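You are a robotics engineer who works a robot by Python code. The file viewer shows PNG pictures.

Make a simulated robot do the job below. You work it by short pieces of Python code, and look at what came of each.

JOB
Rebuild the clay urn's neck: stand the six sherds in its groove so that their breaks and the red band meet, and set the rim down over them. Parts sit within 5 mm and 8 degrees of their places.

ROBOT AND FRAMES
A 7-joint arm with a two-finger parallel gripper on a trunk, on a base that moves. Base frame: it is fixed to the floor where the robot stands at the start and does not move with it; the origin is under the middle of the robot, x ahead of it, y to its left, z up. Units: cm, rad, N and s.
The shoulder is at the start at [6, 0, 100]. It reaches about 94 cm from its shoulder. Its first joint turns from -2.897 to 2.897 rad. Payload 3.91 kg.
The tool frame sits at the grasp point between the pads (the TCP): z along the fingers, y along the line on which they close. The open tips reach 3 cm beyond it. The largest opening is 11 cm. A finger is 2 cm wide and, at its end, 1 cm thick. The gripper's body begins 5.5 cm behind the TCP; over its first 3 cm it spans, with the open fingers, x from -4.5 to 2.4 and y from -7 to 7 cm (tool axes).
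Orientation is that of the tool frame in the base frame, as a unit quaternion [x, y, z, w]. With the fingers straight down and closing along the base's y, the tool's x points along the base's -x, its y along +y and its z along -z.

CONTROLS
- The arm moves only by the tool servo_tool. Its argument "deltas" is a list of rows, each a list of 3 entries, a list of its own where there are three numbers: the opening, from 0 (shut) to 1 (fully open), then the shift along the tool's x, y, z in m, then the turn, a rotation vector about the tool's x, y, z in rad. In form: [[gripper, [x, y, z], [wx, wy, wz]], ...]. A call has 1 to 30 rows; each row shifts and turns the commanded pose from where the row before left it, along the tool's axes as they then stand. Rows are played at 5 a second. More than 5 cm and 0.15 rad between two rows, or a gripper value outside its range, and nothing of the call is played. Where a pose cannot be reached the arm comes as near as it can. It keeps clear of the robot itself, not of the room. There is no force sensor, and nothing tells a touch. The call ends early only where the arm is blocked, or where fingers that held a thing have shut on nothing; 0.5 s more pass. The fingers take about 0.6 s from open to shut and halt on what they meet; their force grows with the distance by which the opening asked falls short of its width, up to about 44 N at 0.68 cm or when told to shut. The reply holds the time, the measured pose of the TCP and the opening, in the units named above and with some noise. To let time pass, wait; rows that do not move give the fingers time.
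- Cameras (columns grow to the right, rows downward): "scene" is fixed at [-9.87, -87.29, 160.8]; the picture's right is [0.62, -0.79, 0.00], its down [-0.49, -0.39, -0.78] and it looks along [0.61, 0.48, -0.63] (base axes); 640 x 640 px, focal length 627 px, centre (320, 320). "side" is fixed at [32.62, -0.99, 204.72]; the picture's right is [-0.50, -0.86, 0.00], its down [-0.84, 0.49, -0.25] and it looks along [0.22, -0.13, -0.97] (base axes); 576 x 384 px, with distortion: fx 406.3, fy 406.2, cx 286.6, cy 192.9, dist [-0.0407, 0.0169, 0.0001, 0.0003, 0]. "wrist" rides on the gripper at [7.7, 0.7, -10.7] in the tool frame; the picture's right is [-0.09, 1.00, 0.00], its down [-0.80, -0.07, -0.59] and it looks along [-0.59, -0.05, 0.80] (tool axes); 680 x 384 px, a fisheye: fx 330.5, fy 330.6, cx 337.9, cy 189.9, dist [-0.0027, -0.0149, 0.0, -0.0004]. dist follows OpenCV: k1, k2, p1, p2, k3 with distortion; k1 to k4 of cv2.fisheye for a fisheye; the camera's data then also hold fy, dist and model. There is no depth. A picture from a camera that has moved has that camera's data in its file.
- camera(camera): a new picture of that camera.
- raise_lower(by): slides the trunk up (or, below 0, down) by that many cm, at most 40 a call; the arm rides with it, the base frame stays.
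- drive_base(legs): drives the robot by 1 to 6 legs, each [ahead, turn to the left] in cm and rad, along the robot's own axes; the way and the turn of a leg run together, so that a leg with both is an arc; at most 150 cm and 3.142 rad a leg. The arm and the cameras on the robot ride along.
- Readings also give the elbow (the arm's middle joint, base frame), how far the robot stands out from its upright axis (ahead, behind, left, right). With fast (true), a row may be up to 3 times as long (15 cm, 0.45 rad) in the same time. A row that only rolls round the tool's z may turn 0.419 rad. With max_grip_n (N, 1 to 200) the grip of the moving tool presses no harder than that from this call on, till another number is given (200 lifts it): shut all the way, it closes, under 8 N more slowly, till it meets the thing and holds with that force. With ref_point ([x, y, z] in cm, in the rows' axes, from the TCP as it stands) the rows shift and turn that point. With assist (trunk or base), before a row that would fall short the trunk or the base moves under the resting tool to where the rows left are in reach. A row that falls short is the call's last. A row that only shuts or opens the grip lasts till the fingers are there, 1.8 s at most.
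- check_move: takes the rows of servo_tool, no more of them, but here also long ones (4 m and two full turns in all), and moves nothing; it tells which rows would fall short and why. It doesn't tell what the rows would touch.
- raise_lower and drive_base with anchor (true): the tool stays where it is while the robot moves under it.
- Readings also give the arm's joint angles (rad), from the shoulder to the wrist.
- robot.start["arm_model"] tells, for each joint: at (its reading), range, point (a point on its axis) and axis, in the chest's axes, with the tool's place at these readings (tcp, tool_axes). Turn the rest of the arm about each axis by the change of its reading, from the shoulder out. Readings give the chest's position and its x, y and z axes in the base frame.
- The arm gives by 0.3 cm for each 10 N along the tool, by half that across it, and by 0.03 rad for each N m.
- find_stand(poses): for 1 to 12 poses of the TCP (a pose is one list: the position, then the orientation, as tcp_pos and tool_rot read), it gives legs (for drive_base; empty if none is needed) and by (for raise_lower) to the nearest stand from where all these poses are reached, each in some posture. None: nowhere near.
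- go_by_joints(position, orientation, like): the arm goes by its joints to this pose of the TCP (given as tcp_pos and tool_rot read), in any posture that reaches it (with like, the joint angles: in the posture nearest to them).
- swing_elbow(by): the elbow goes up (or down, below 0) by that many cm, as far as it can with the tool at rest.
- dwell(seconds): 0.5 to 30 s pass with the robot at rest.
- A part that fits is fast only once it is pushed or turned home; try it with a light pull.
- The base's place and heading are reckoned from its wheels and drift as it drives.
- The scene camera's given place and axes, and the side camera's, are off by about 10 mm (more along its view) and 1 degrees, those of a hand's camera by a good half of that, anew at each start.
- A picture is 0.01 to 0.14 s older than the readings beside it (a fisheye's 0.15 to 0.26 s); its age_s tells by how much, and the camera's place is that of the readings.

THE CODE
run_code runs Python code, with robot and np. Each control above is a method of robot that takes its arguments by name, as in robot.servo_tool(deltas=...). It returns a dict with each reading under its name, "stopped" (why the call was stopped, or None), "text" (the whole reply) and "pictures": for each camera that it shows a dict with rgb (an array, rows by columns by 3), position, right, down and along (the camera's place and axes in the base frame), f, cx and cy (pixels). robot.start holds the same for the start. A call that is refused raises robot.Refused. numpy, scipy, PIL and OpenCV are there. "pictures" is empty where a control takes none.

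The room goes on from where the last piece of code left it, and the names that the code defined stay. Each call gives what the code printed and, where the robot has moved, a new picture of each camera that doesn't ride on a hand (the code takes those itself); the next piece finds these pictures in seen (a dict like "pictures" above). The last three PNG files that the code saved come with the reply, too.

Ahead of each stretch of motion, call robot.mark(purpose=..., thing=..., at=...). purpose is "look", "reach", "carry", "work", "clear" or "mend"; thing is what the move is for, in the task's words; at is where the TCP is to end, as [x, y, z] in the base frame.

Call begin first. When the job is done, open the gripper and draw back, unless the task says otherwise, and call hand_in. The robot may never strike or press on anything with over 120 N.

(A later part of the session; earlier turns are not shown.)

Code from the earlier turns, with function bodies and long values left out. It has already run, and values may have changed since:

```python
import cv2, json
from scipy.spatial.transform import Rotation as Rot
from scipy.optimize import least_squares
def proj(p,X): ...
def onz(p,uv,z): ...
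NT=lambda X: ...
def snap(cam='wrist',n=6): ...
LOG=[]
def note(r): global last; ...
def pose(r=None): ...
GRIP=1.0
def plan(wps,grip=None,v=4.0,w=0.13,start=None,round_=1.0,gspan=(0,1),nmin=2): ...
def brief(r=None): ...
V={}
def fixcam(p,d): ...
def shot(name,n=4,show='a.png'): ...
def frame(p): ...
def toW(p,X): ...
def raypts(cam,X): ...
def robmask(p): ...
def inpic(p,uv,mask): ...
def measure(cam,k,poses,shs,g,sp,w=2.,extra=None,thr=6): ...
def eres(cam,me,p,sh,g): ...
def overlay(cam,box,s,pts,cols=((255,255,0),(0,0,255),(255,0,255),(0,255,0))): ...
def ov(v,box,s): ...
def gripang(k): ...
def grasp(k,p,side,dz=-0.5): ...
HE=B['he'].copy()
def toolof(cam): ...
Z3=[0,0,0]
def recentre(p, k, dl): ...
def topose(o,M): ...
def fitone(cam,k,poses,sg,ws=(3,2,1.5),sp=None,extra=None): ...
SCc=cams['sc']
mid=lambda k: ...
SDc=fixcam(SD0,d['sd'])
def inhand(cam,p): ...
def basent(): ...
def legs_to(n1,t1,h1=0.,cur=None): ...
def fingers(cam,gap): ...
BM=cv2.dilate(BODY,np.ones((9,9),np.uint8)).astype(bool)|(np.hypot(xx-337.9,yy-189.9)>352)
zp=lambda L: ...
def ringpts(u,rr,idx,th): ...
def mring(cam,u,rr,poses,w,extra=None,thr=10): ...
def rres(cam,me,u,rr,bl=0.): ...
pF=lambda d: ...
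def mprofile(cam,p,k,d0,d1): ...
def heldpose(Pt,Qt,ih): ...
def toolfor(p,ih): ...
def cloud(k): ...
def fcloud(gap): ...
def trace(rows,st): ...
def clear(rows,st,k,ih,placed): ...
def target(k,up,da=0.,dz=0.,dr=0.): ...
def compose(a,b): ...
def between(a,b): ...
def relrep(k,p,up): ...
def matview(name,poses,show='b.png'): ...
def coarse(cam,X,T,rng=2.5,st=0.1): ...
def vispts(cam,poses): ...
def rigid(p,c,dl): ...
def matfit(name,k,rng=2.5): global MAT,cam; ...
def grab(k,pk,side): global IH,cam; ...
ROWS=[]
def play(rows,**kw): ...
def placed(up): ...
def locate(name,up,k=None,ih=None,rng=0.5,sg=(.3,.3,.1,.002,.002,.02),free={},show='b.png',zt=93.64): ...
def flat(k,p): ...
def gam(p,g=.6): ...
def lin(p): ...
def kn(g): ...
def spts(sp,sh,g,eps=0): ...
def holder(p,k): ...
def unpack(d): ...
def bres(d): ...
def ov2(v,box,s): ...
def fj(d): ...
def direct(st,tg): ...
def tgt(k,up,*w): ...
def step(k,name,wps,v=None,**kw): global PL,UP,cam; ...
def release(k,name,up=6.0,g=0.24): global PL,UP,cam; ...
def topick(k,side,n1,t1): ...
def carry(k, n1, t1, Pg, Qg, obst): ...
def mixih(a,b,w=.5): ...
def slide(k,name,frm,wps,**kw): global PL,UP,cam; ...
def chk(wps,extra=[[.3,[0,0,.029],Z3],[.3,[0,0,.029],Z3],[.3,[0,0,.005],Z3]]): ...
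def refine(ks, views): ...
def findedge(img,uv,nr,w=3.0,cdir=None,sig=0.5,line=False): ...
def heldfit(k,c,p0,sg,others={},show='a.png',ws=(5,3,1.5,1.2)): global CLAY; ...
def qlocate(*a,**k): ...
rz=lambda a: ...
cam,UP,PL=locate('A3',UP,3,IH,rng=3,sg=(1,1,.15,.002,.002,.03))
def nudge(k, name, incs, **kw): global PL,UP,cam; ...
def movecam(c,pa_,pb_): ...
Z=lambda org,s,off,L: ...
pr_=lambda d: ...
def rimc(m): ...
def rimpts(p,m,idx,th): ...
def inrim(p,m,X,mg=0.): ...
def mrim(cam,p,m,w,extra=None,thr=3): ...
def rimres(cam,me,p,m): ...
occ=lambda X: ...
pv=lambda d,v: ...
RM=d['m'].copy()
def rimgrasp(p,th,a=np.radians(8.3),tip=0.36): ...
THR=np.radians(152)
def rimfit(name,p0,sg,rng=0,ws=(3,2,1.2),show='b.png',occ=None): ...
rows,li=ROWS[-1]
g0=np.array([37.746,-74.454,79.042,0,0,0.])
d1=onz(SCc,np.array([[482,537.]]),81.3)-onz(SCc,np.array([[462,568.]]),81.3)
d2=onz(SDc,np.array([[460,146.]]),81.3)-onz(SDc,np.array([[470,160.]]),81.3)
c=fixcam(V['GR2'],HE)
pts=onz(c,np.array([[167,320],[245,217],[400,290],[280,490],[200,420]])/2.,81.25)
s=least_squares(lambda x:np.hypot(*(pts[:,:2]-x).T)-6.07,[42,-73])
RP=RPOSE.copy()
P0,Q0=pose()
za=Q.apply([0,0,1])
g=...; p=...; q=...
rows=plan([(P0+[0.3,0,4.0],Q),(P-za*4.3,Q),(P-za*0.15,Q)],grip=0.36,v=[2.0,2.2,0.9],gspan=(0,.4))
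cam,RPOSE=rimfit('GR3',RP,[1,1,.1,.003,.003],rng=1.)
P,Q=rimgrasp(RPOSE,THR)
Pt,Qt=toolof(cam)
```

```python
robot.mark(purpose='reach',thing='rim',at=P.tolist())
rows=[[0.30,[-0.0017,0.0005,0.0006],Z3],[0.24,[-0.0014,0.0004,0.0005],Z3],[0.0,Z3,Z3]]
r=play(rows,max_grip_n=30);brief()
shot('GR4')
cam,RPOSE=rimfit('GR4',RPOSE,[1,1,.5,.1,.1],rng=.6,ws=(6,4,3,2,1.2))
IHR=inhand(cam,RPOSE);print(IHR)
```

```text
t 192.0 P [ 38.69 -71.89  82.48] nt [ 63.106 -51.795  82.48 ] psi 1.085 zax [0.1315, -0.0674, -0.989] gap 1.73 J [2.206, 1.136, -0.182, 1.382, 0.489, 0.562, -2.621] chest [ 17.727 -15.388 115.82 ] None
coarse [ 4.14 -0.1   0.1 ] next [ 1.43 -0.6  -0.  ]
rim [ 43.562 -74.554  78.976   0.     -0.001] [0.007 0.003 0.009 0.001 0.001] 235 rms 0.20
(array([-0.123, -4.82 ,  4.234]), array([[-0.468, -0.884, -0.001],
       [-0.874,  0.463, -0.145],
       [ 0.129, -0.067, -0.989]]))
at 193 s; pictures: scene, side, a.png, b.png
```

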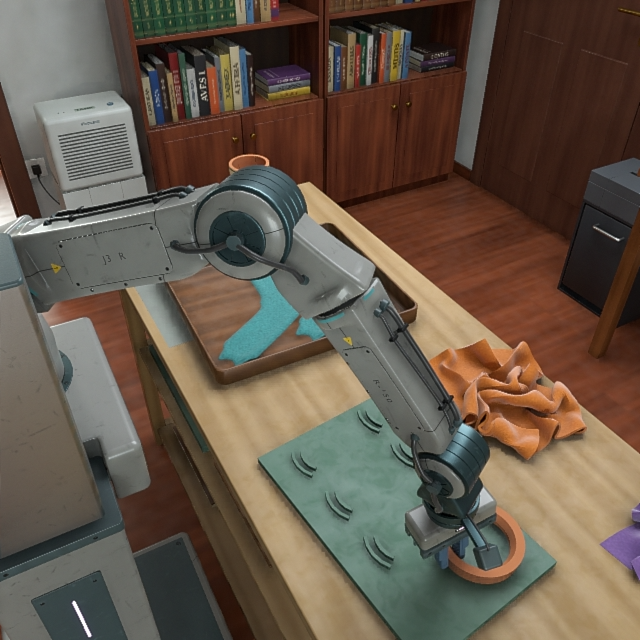

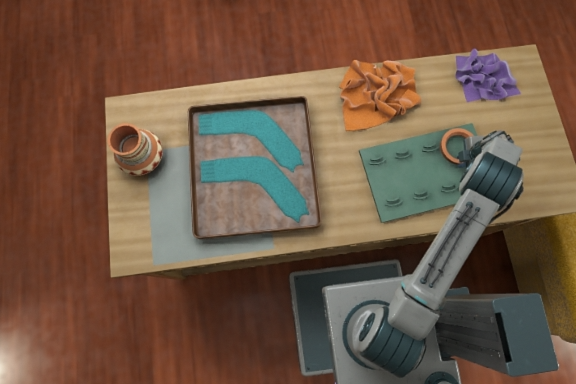

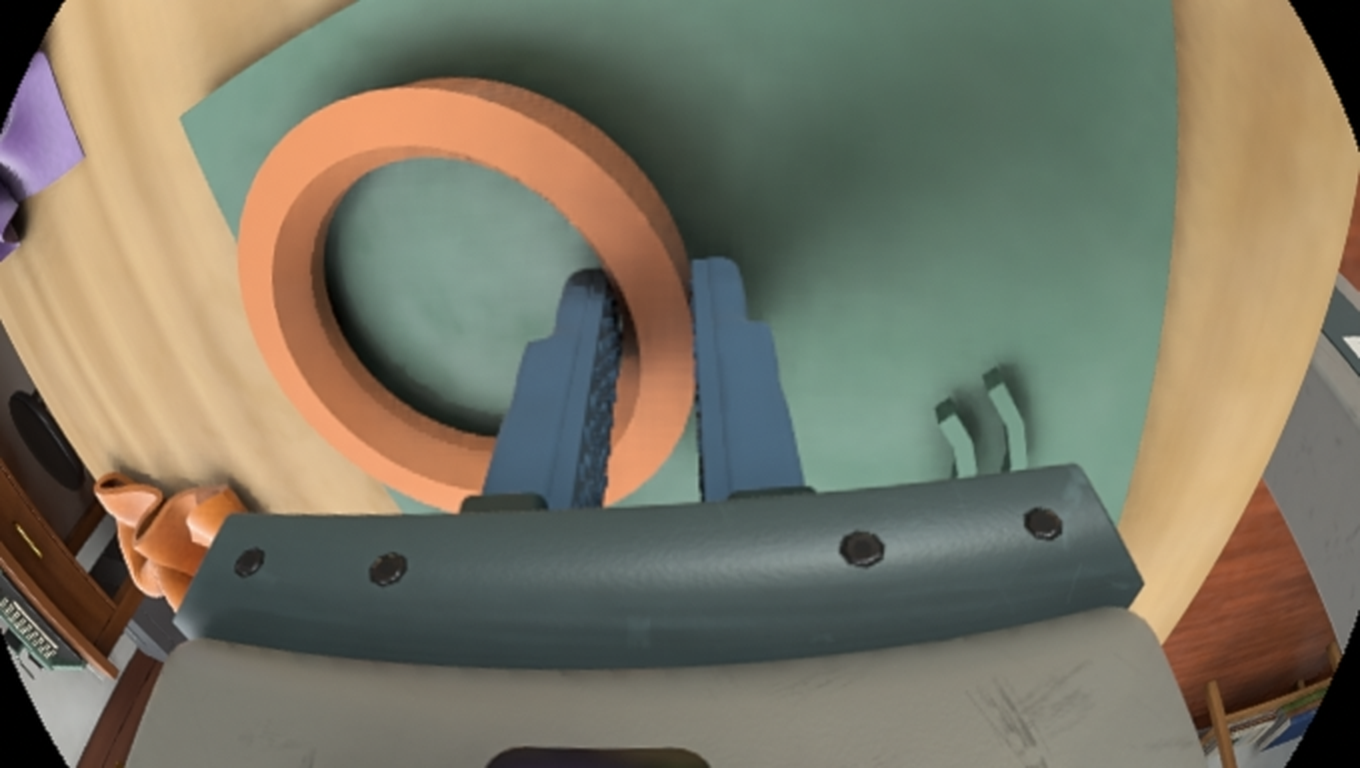

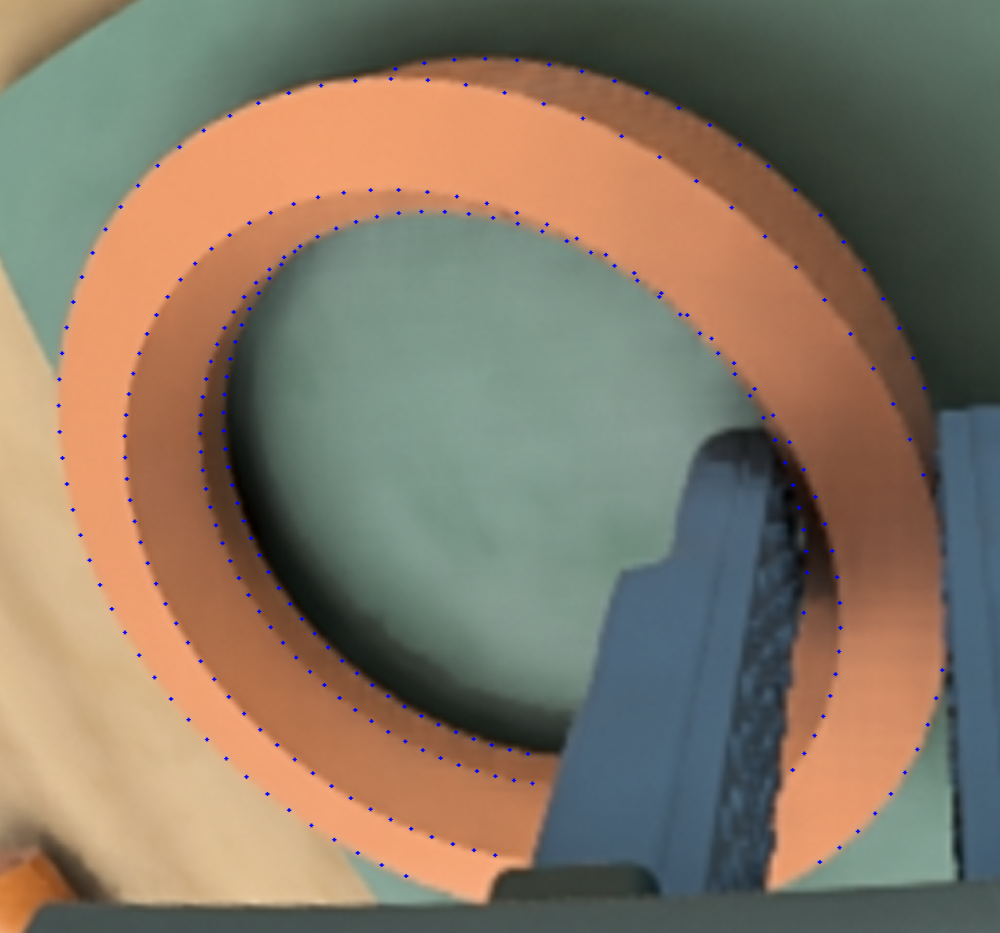

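```python
print(basent(),UP)
legs=legs_to(19.0,24.0,-0.02);print(legs)
x,y,h=last['robot x, y, heading']
def after(x,y,h,legs):
    for d,a in legs:
        for i in range(40): x+=d/40*np.cos(h+a/80);y+=d/40*np.sin(h+a/80);h+=a/40
    return x,y,h
x1,y1,h1=after(x,y,h,legs);print(x1,y1,h1)
tg=np.r_[UP[:2],97.6,0,0,0];P1,Q1=toolfor(tg,IHR);print(P1)
Rb=Rot.from_euler('z',h-h1);Pb=Rb.apply(P1-[x1,y1,0])+[x,y,0];Qb=Rb*Q1;print(Pb,NT(Pb))
P0,Q0=pose()
rows=plan([(P0+[0,0,3],Q0),(P0+[1.5,2,10],Q0),((P0+Pb)/2+[0,0,7],Qb),(Pb,Qb)],v=[1.5,2.8,4,4])
print(len(rows),robot.check_move(deltas=rows)['text'])
```

```text
(np.float64(17.727207897963943), np.float64(-15.387966082051413), np.float64(-0.03726151588168358)) [96.114 17.108 93.545 -0.004 -0.001  2.68 ]
[[19.704551338152278, 0.0012863248690540285], [19.704551338152278, 0.015975191012629515]]
26.711287394034642 14.987742064164106 1.1602615158816836
[ 91.298  19.518 101.089]
[ 75.195 -17.535 101.089] [[ 76.218  12.354 101.089]]
22 every row is in reach
at 193 s; pictures: scene, side
```

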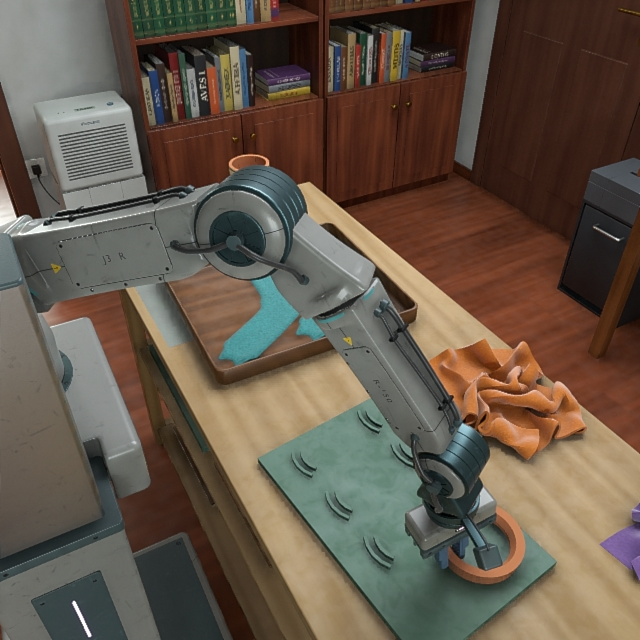

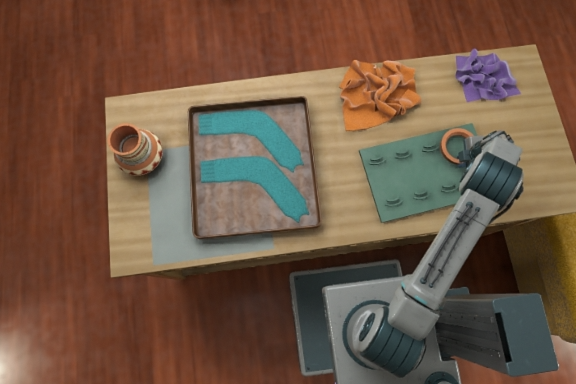

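```python
robot.mark(purpose='carry',thing='rim',at=(P1-[0,0,4.58]).tolist())
r=play(rows[:3]);brief()
shot('L1')
cam=fixcam(V['L1'],HE)
cam,RPOSE=rimfit('L1',heldpose(*toolof(cam),IHR),[1,1,.5,.1,.1],rng=0,ws=(6,4,3,2,1.2))
IH2=inhand(cam,RPOSE);print(IH2)
if np.linalg.norm(IH2[0]-IHR[0])<0.3 and abs(last['finger_gap']-1.73)<.1:
    IHR=IH2;r=play(rows[3:]);brief()
```

```text
t 193.7 P [ 38.94 -71.35  86.61] nt [ 63.132 -51.201  86.61 ] psi 1.085 zax [0.1271, -0.0678, -0.9896] gap 1.73 J [2.185, 1.044, -0.197, 1.442, 0.468, 0.599, -2.595] chest [ 17.766 -15.404 115.82 ] None
rim [ 43.837 -73.828  83.245  -0.001   0.003] [0.007 0.003 0.009 0.001 0.001] 235 rms 0.23
(array([-0.121, -4.814,  4.228]), array([[-0.468, -0.884, -0.002],
       [-0.874,  0.463, -0.146],
       [ 0.13 , -0.067, -0.989]]))
t 198.6 P [ 75.18 -17.61 101.26] nt [ 76.232  12.279 101.26 ] psi 1.062 zax [0.1317, -0.0707, -0.9888] gap 1.73 J [0.867, 0.829, -0.457, 1.454, 0.372, 0.81, -1.33] chest [ 17.906 -15.401 115.81 ] None
at 199 s; pictures: scene, side, a.png, b.png
```

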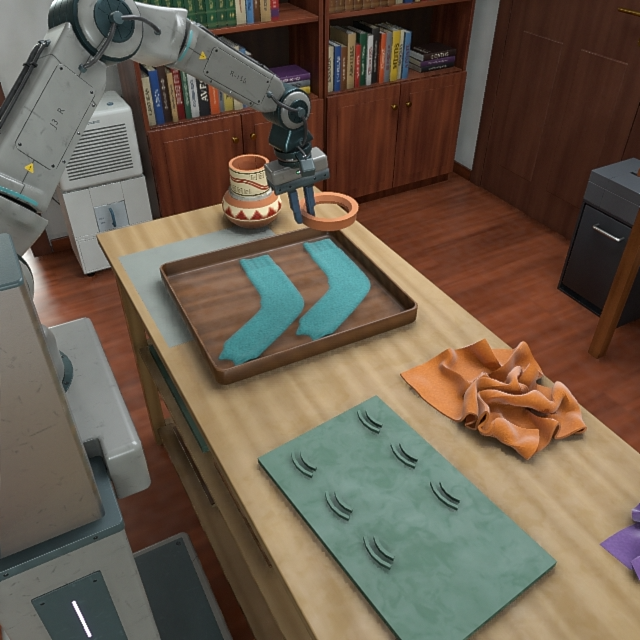

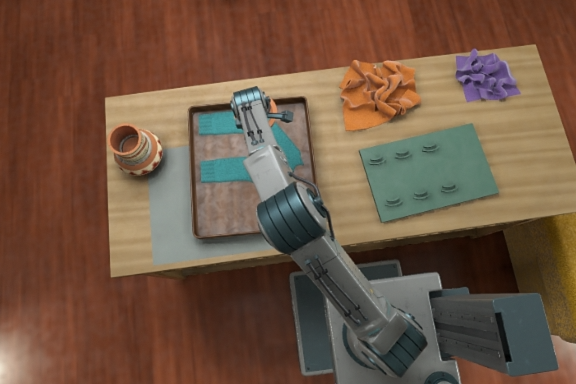

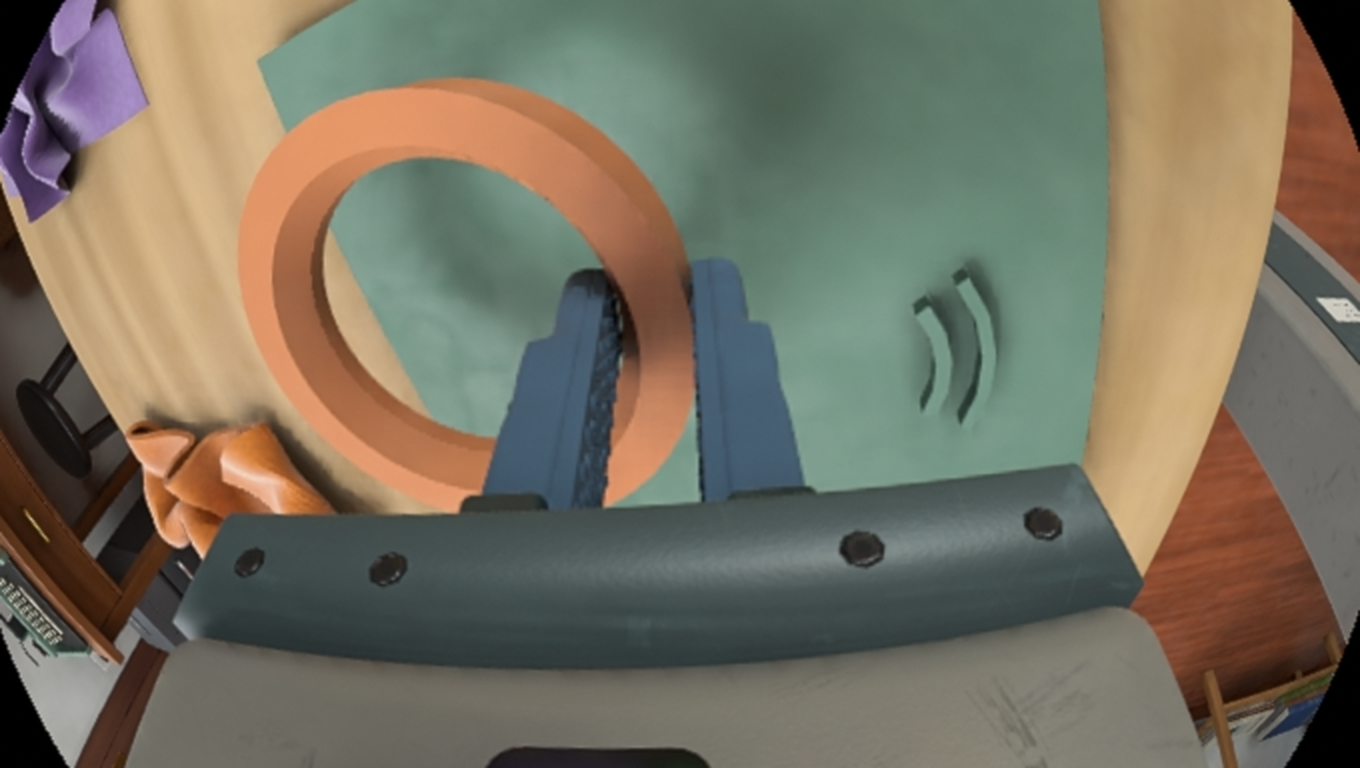

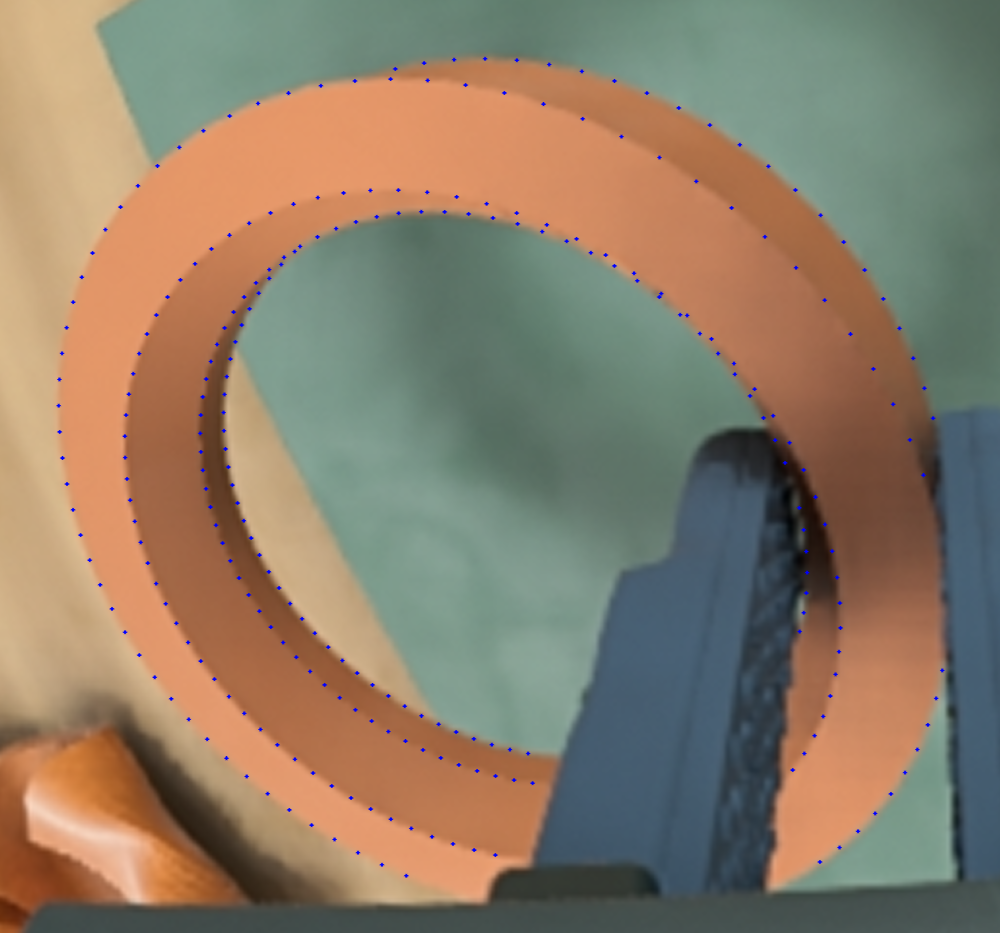

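```python
p=snap('wrist',3);p['r']=LOG[-1];V['L2']=p
cam=fixcam(V['L2'],HE)
cam,RPOSE=rimfit('L2',heldpose(*toolof(cam),IHR),[1,1,.5,.1,.1],rng=0,ws=(4,3,2,1.2),show=None)
IH2=inhand(cam,RPOSE);print(IH2[0],heldpose(*pose(),IH2))
assert np.linalg.norm(IH2[0]-IHR[0])<0.2
legs=legs_to(19.1,24.0,-0.02);print(legs)
r=note(robot.drive_base(legs=legs));brief()
shot('H1')
cam=fixcam(V['H1'],HE)
cam,RPOSE=rimfit('H1',heldpose(*toolof(cam),IHR),[1,1,.5,.1,.1],rng=0,ws=(2,1.2))
print(inhand(cam,RPOSE))
```

```text
rim [ 79.809 -20.218  97.84    0.002  -0.001] [0.007 0.003 0.009 0.001 0.001] 234 rms 0.21
[-0.126 -4.809  4.232] [ 79.951 -20.116  97.794  -0.001  -0.002  -0.021]
[[19.70988881802189, 0.0054821613078628135], [19.70988881802189, 0.011911797741087062]]
t 201.4 P [ 91.89  20.29 101.34] nt [ 77.287  53.686 101.34 ] psi 1.076 zax [0.1301, -0.0663, -0.9893] gap 1.73 J [0.869, 0.829, -0.457, 1.454, 0.372, 0.81, -1.33] chest [ 19.216  25.408 115.75 ] None
rim [96.7   17.739 97.827  0.002  0.001] [0.008 0.003 0.009 0.001 0.001] 229 rms 0.23
(array([-0.128, -4.809,  4.234]), array([[-0.468, -0.884, -0.002],
       [-0.874,  0.463, -0.148],
       [ 0.132, -0.068, -0.989]]))
at 202 s; pictures: scene, side, a.png, b.png
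```

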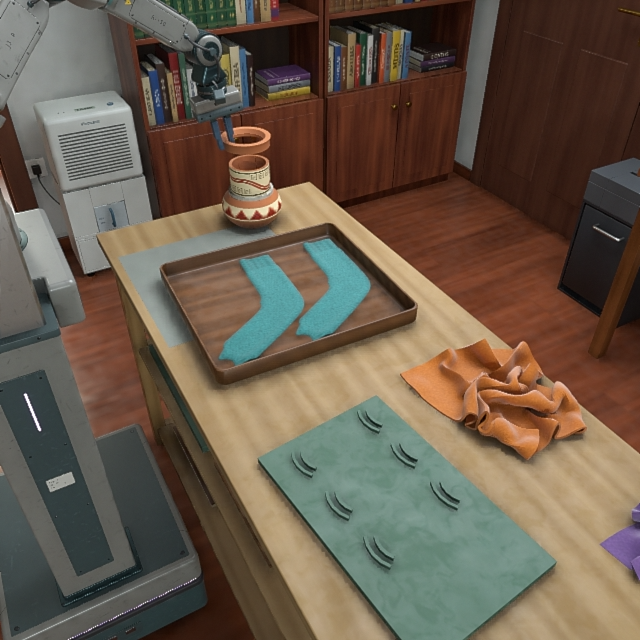

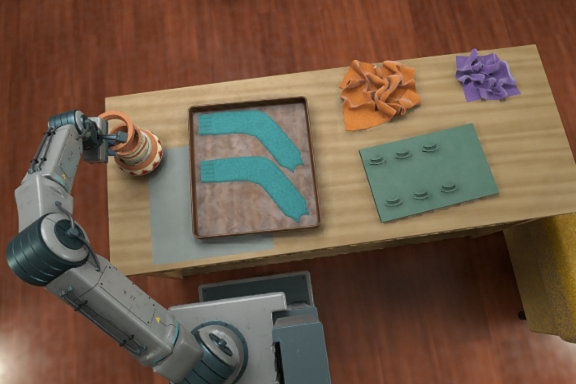

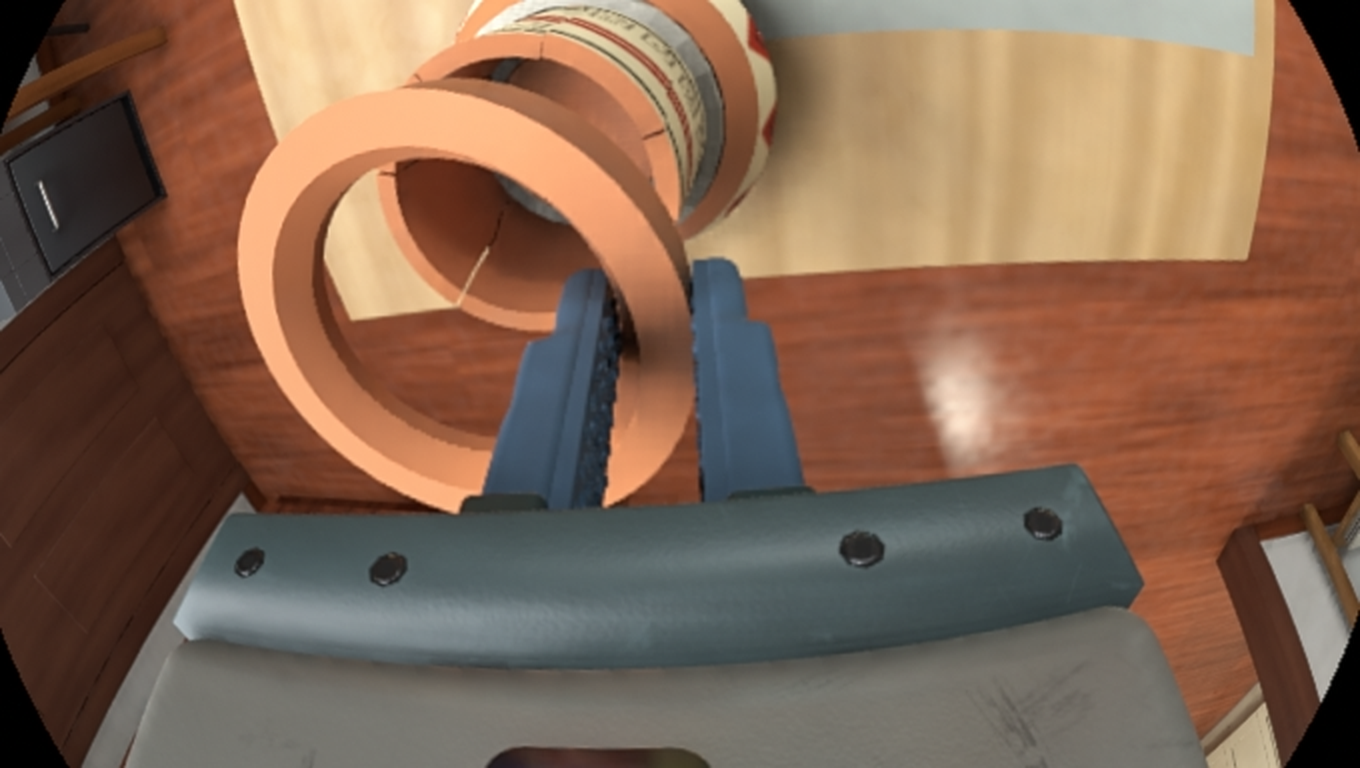

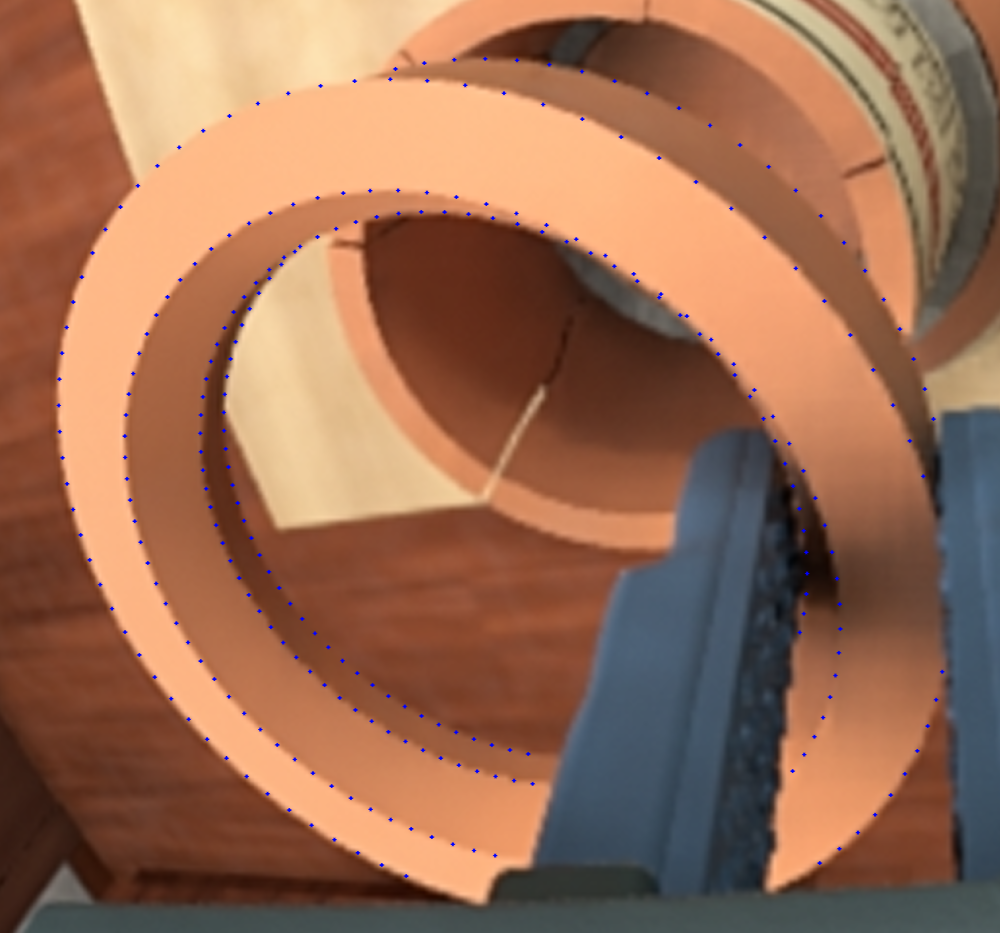

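```python
IHR=inhand(cam,RPOSE)
def rimmask(cam,p,d=2):
    th=np.linspace(0,2*np.pi,361);m=np.zeros((384,680),np.uint8)
    C=[proj(cam,rimpts(p,RM,np.full(len(th),i),th)) for i in range(5)]
    for j in range(360):
        pts=np.array([C[i][j+k] for i in range(5) for k in(0,1)],np.float32)
        cv2.fillConvexPoly(m,(cv2.convexHull(pts)*16).round().astype(np.int32),1,cv2.LINE_8,4)
    return cv2.dilate(m,cv2.getStructuringElement(cv2.MORPH_ELLIPSE,(2*d+1,2*d+1)))>0
BM0=BM.copy()
def rlocate(name,up,rp=None,d=2,**kw):
    global BM
    c=fixcam(V[name],HE);rp=heldpose(*toolof(c),IHR) if rp is None else rp
    BM=BM0|rimmask(c,rp,d)
    try: c,u,pl=locate(name,up,**kw)
    finally: BM=BM0
    o,M=frame(rp);o2,M2=frame(u)
    print('rim foot - neck top',o-o2,'rim axis',M[:,2],'urn axis',M2[:,2])
    return c,u,pl,rp
cam,U1,PL,rp=rlocate('H1',UP,rng=1.5,sg=(.3,.3,.2,.004,.004,.02))
```

```text
coarse [ 2.99  0.   -0.5 ] next [ 1.47  0.6  -0.1 ]
H1 urn [96.153 16.581 93.572 -0.002  0.003  2.674] moved [ 0.039 -0.527  0.027  0.002  0.004 -0.006] sd [0.008 0.007 0.021 0.001 0.001 0.002] n 42 [59, 113, 41, 8, 0, 38, 74] rms 0.23
6 dr mm [0.6 0.6 0.4 0.4 0.3 0.1] da deg [ 0.5  0.1 -0.1  0.2 -0.  -0.1] dz mm [ 0. -0.  0.  0.]
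1 dr mm [-0.5 -0.6 -0.6 -0.4 -0.5 -0.4] da deg [-0.9 -0.6 -0.3 -0.7 -0.4 -0.1] dz mm [-0. -0. -0. -0.]
5 dr mm [-0.6 -0.5 -0.3 -0.5 -0.4 -0.2] da deg [-0.5 -0.2 -0.  -0.2 -0.1  0. ] dz mm [-0. -0. -0. -0.]
2 dr mm [-0.4 -0.3 -0.2 -0.5 -0.4 -0.3] da deg [0.4 0.6 0.7 0.2 0.5 0.6] dz mm [0. 0. 0. 0.]
4 dr mm [0.5 0.4 0.2 0.6 0.5 0.3] da deg [ 0.4  0.1 -0.1  0.6  0.3 -0. ] dz mm [0. 0. 0. 0.]
3 dr mm [-0.2  0.5  1.   0.1  0.4  0.7] da deg [0.7 0.6 0.1 0.6 0.5 0.3] dz mm [-0.  -0.1 -0.  -0. ]
rim foot - neck top [0.547 1.158 4.255] rim axis [ 0.001 -0.002  1.   ] urn axis [0.003 0.002 1.   ]
at 202 s; pictures: b.png
```

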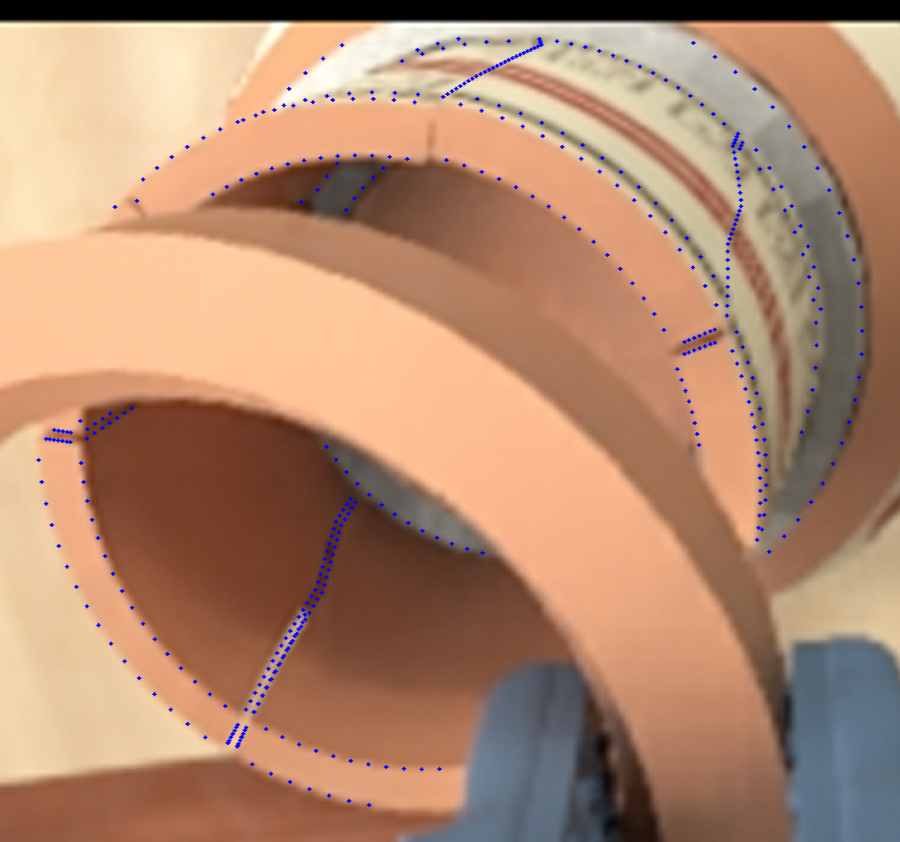

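```python
def shift(d,fr):
    P0,Q0=pose();d=np.array(d,float)
    return [[GRIP,(Q0.inv().apply(d*[a,a,b])/100).tolist(),Z3] for a,b in fr]
d=U1[:3]+[0,0,1.2]-rp[:3];print(d)
r=play(shift(d,[(.25,.12),(.4,.25),(.25,.25),(.1,.2),(0,.12),(0,.06)]));brief()
shot('H2')
cam,U1,PL,rp=rlocate('H2',U1,rng=.5,sg=(.3,.3,.2,.004,.004,.01))
```

```text
[-0.547 -1.158 -3.055]
t 203.6 P [91.29 19.1  98.32] nt [77.184 52.357 98.32 ] psi 1.076 zax [0.1311, -0.0681, -0.989] gap 1.73 J [0.901, 0.859, -0.431, 1.489, 0.387, 0.742, -1.365] chest [ 19.22   25.453 115.75 ] None
coarse [2.51 0.1  0.15] next [ 1.4   0.5  -0.45]
H2 urn [96.259 16.715 93.634 -0.003 -0.001  2.673] moved [ 0.106  0.134  0.062 -0.001 -0.004 -0.001] sd [0.015 0.013 0.017 0.002 0.002 0.003] n 77 [14, 45, 10, 59, 0, 33, 105] rms 0.26
6 dr mm [0.6 0.6 0.4 0.6 0.5 0.4] da deg [ 0.6  0.3  0.   0.4  0.1 -0.1] dz mm [-0. -0. -0. -0.]
1 dr mm [-0.3 -0.3 -0.2 -0.2 -0.2 -0.1] da deg [-0.7 -0.5 -0.4 -0.6 -0.5 -0.4] dz mm [-0. -0. -0. -0.]
5 dr mm [-0.6 -0.5 -0.3 -0.4 -0.3 -0.2] da deg [-0.5 -0.3 -0.1 -0.3 -0.1 -0.1] dz mm [-0. -0. -0. -0.]
2 dr mm [-0.4 -0.3 -0.2 -0.5 -0.4 -0.3] da deg [0.4 0.6 0.7 0.2 0.5 0.6] dz mm [0. 0. 0. 0.]
4 dr mm [0.4 0.4 0.3 0.4 0.5 0.4] da deg [ 0.5  0.2 -0.1  0.6  0.4  0.1] dz mm [ 0.  0. -0.  0.]
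3 dr mm [-0.2  0.4  0.9  0.1  0.4  0.7] da deg [0.6 0.5 0.  0.5 0.4 0.2] dz mm [-0.  -0.1 -0.  -0. ]
rim foot - neck top [ 0.009 -0.151  1.249] rim axis [-0.    -0.002  1.   ] urn axis [-0.001  0.003  1.   ]
at 204 s; pictures: scene, side, a.png, b.png
```

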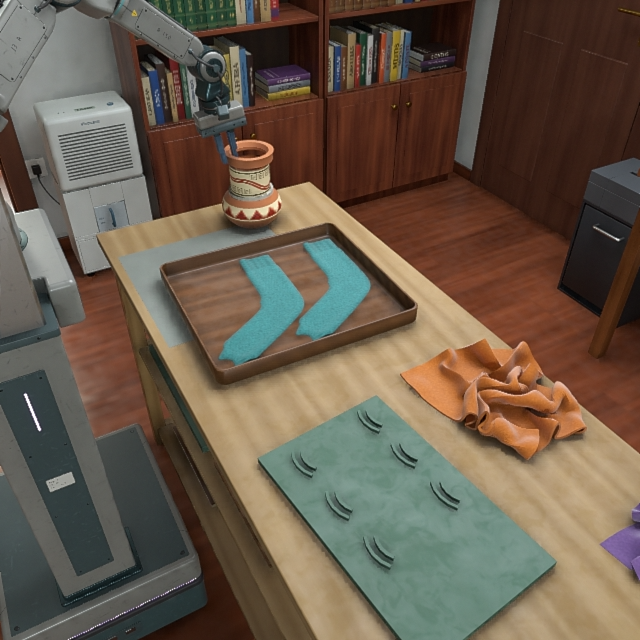

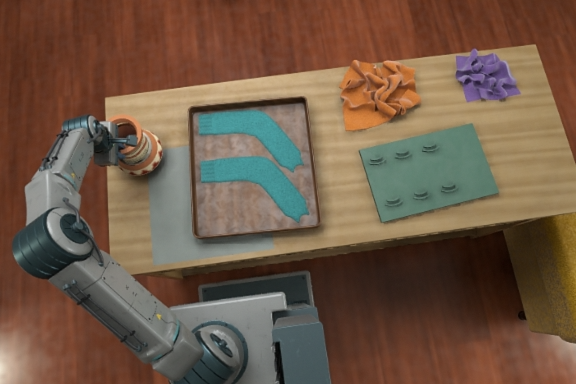

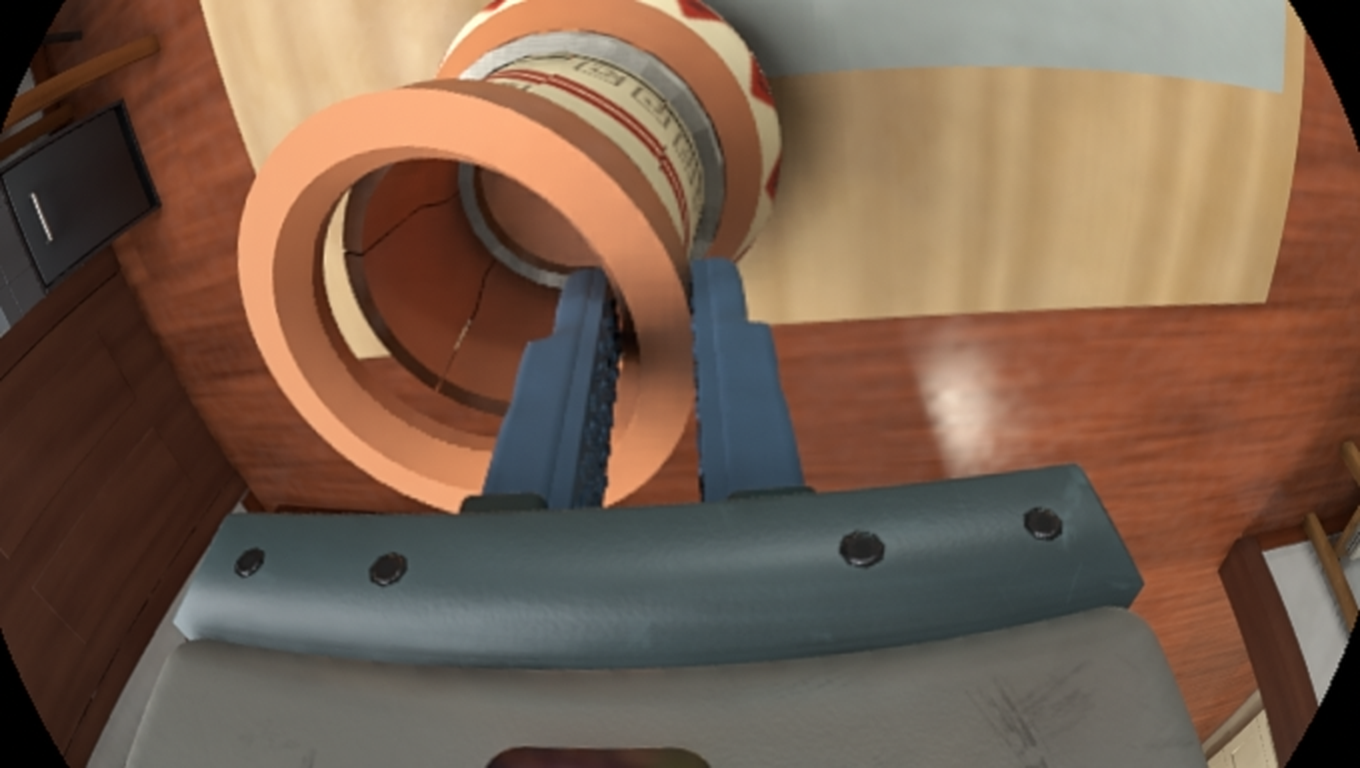

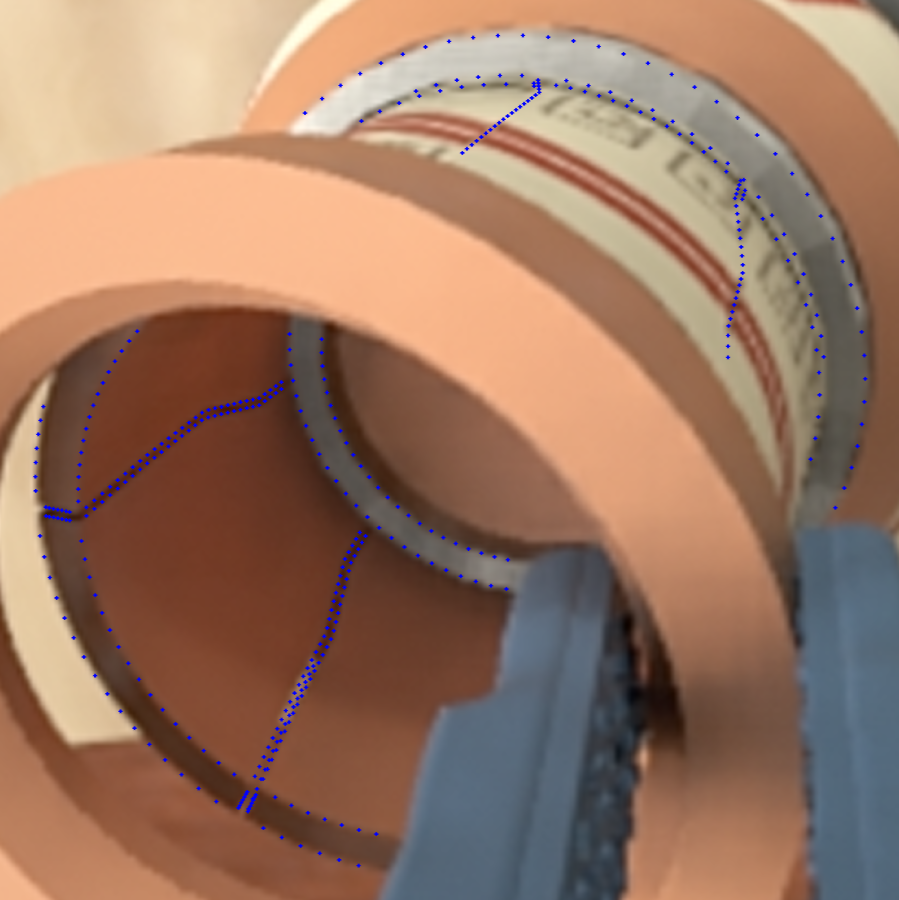

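```python
d=np.array([-0.01,0.12,-0.95])
r=play(shift(d,[(.5,.4),(.4,.4),(.1,.2)]));brief()
shot('H3')
cam,U1,PL,rp=rlocate('H3',U1,rng=.4,sg=(.3,.3,.2,.003,.003,.01))
```

```text
t 205.2 P [91.34 19.11 97.19] nt [77.226 52.386 97.19 ] psi 1.076 zax [0.1301, -0.0663, -0.9893] gap 1.73 J [0.904, 0.876, -0.422, 1.487, 0.391, 0.724, -1.363] chest [ 19.22   25.453 115.75 ] None
coarse [ 2.41 -0.4  -0.05] next [1.33 0.15 0.3 ]
H3 urn [95.926 16.646 93.565  0.001  0.001  2.666] moved [-0.333 -0.069 -0.069  0.004  0.002 -0.007] sd [0.015 0.012 0.016 0.002 0.002 0.003] n 88 [11, 43, 7, 49, 0, 30, 88] rms 0.36
6 dr mm [0.6 0.5 0.4 0.6 0.5 0.3] da deg [ 0.6  0.3  0.   0.4  0.1 -0. ] dz mm [-0.  0. -0.  0.]
1 dr mm [-0.3 -0.3 -0.2 -0.3 -0.2 -0.1] da deg [-0.6 -0.5 -0.3 -0.5 -0.4 -0.3] dz mm [-0. -0. -0. -0.]
5 dr mm [-0.8 -0.7 -0.5 -0.7 -0.5 -0.3] da deg [-0.4 -0.1  0.2 -0.1  0.1  0.3] dz mm [-0. -0. -0. -0.]
2 dr mm [-0.4 -0.3 -0.2 -0.5 -0.4 -0.3] da deg [0.4 0.6 0.7 0.2 0.5 0.6] dz mm [0. 0. 0. 0.]
4 dr mm [ 0.5  0.2 -0.1  0.6  0.5  0.2] da deg [-0.2 -0.5 -0.5  0.2 -0.1 -0.3] dz mm [-0.   0.1 -0.1  0.1]
3 dr mm [-0.5  0.1  0.6 -0.2  0.2  0.5] da deg [0.5 0.6 0.3 0.6 0.6 0.4] dz mm [-0. -0. -0. -0.]
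rim foot - neck top [0.07 0.04 0.21] rim axis [ 0.002 -0.002  1.   ] urn axis [ 0.001 -0.001  1.   ]
at 206 s; pictures: scene, side, a.png, b.png
```

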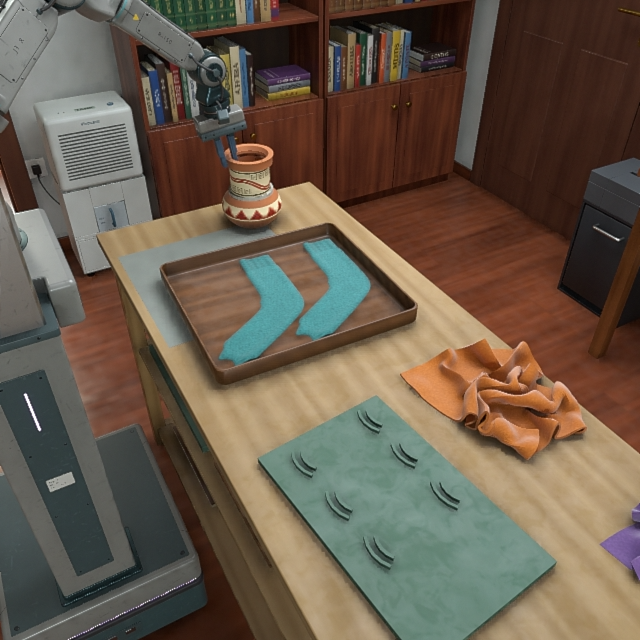

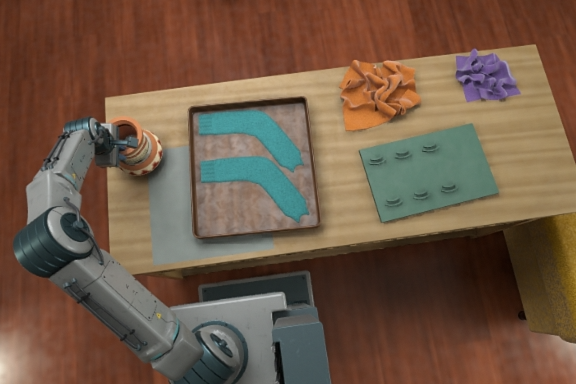

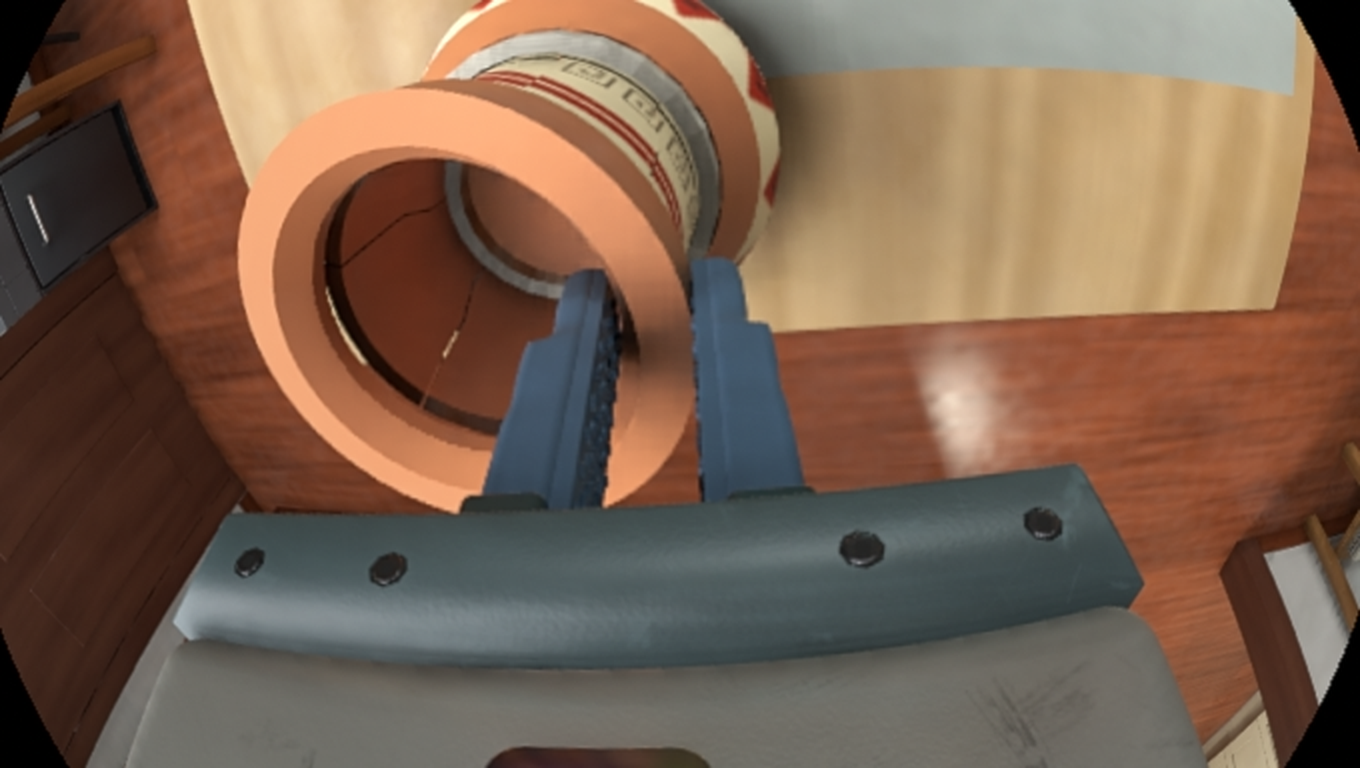

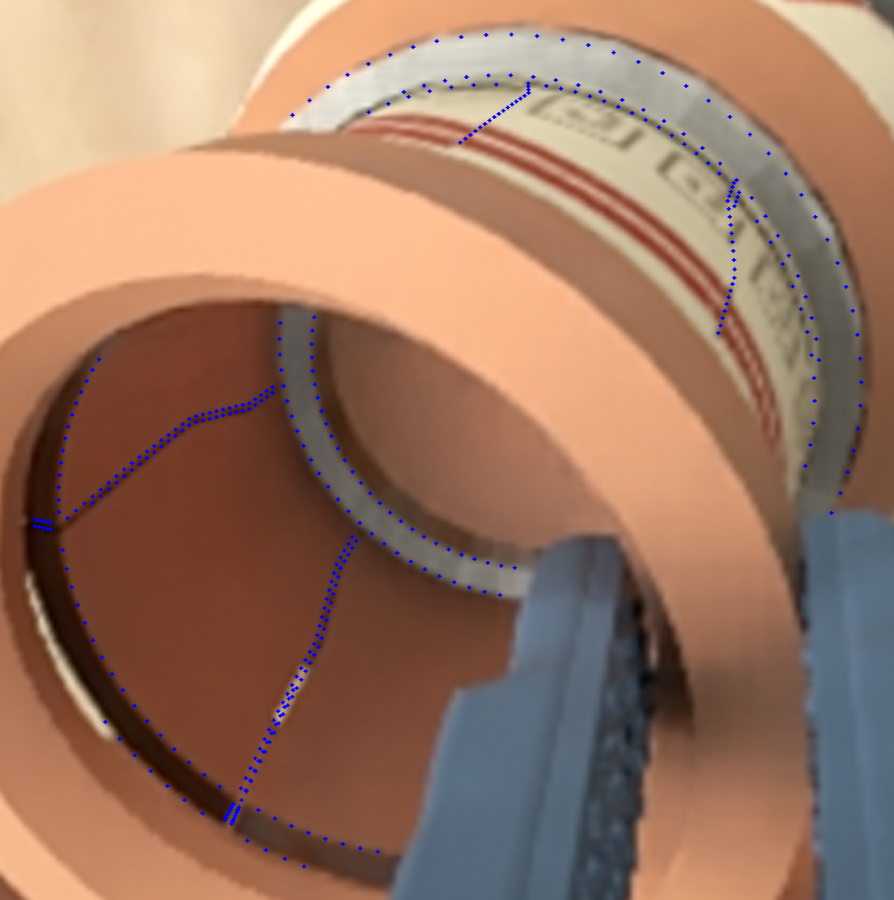

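```python
d=np.array([-0.05,-0.02,-0.55])
r=play(shift(d,[(.8,.35),(.2,.35),(0,.3)]));brief()
shot('H4')
cam=fixcam(V['H4'],HE)
cam,RPOSE=rimfit('H4',heldpose(*toolof(cam),IHR),[1,1,.5,.1,.1],rng=0,ws=(3,2,1.2),show=None);print(inhand(cam,RPOSE)[0]-IHR[0])
cam,U1,PL,rp=rlocate('H4',U1,rp=RPOSE,rng=.5,sg=(.3,.3,.2,.003,.003,.01))
```

```text
t 206.6 P [91.2  19.29 96.67] nt [77.029 52.499 96.67 ] psi 1.076 zax [0.1301, -0.0663, -0.9893] gap 1.73 J [0.906, 0.881, -0.419, 1.496, 0.393, 0.71, -1.367] chest [ 19.22   25.453 115.75 ] None
rim [95.969 16.532 93.229 -0.001  0.   ] [0.008 0.003 0.009 0.001 0.001] 233 rms 0.19
[-0.002  0.001 -0.   ]
coarse [ 1.6   0.05 -0.2 ] next [ 0.98 -0.4   0.15]
H4 urn [96.099 16.507 93.597 -0.004  0.002  2.672] moved [ 0.173 -0.139  0.032 -0.005  0.002  0.006] sd [0.015 0.015 0.025 0.002 0.003 0.003] n 93 [13, 41, 8, 30, 0, 16, 59] rms 0.25
6 dr mm [0.7 0.6 0.4 0.7 0.6 0.3] da deg [ 0.5  0.2 -0.1  0.3  0.  -0.2] dz mm [-0. -0. -0.  0.]
1 dr mm [-0.3 -0.4 -0.3 -0.3 -0.3 -0.2] da deg [-0.7 -0.5 -0.3 -0.6 -0.4 -0.2] dz mm [-0. -0. -0. -0.]
5 dr mm [-0.5 -0.4 -0.3 -0.4 -0.3 -0.2] da deg [-0.4 -0.2 -0.1 -0.2 -0.1 -0. ] dz mm [-0. -0. -0. -0.]
2 dr mm [-0.4 -0.3 -0.2 -0.5 -0.4 -0.3] da deg [0.4 0.6 0.7 0.2 0.5 0.6] dz mm [0. 0. 0. 0.]
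4 dr mm [0.6 0.5 0.3 0.6 0.6 0.5] da deg [ 0.5  0.1 -0.2  0.7  0.3 -0. ] dz mm [0. 0. 0. 0.]
3 dr mm [-0.3  0.4  1.   0.   0.4  0.8] da deg [0.7 0.6 0.1 0.6 0.6 0.3] dz mm [-0. -0. -0. -0.]
rim foot - neck top [-0.13   0.025 -0.369] rim axis [0.    0.001 1.   ] urn axis [0.002 0.004 1.   ]
at 207 s; pictures: scene, side, a.png, b.png
```

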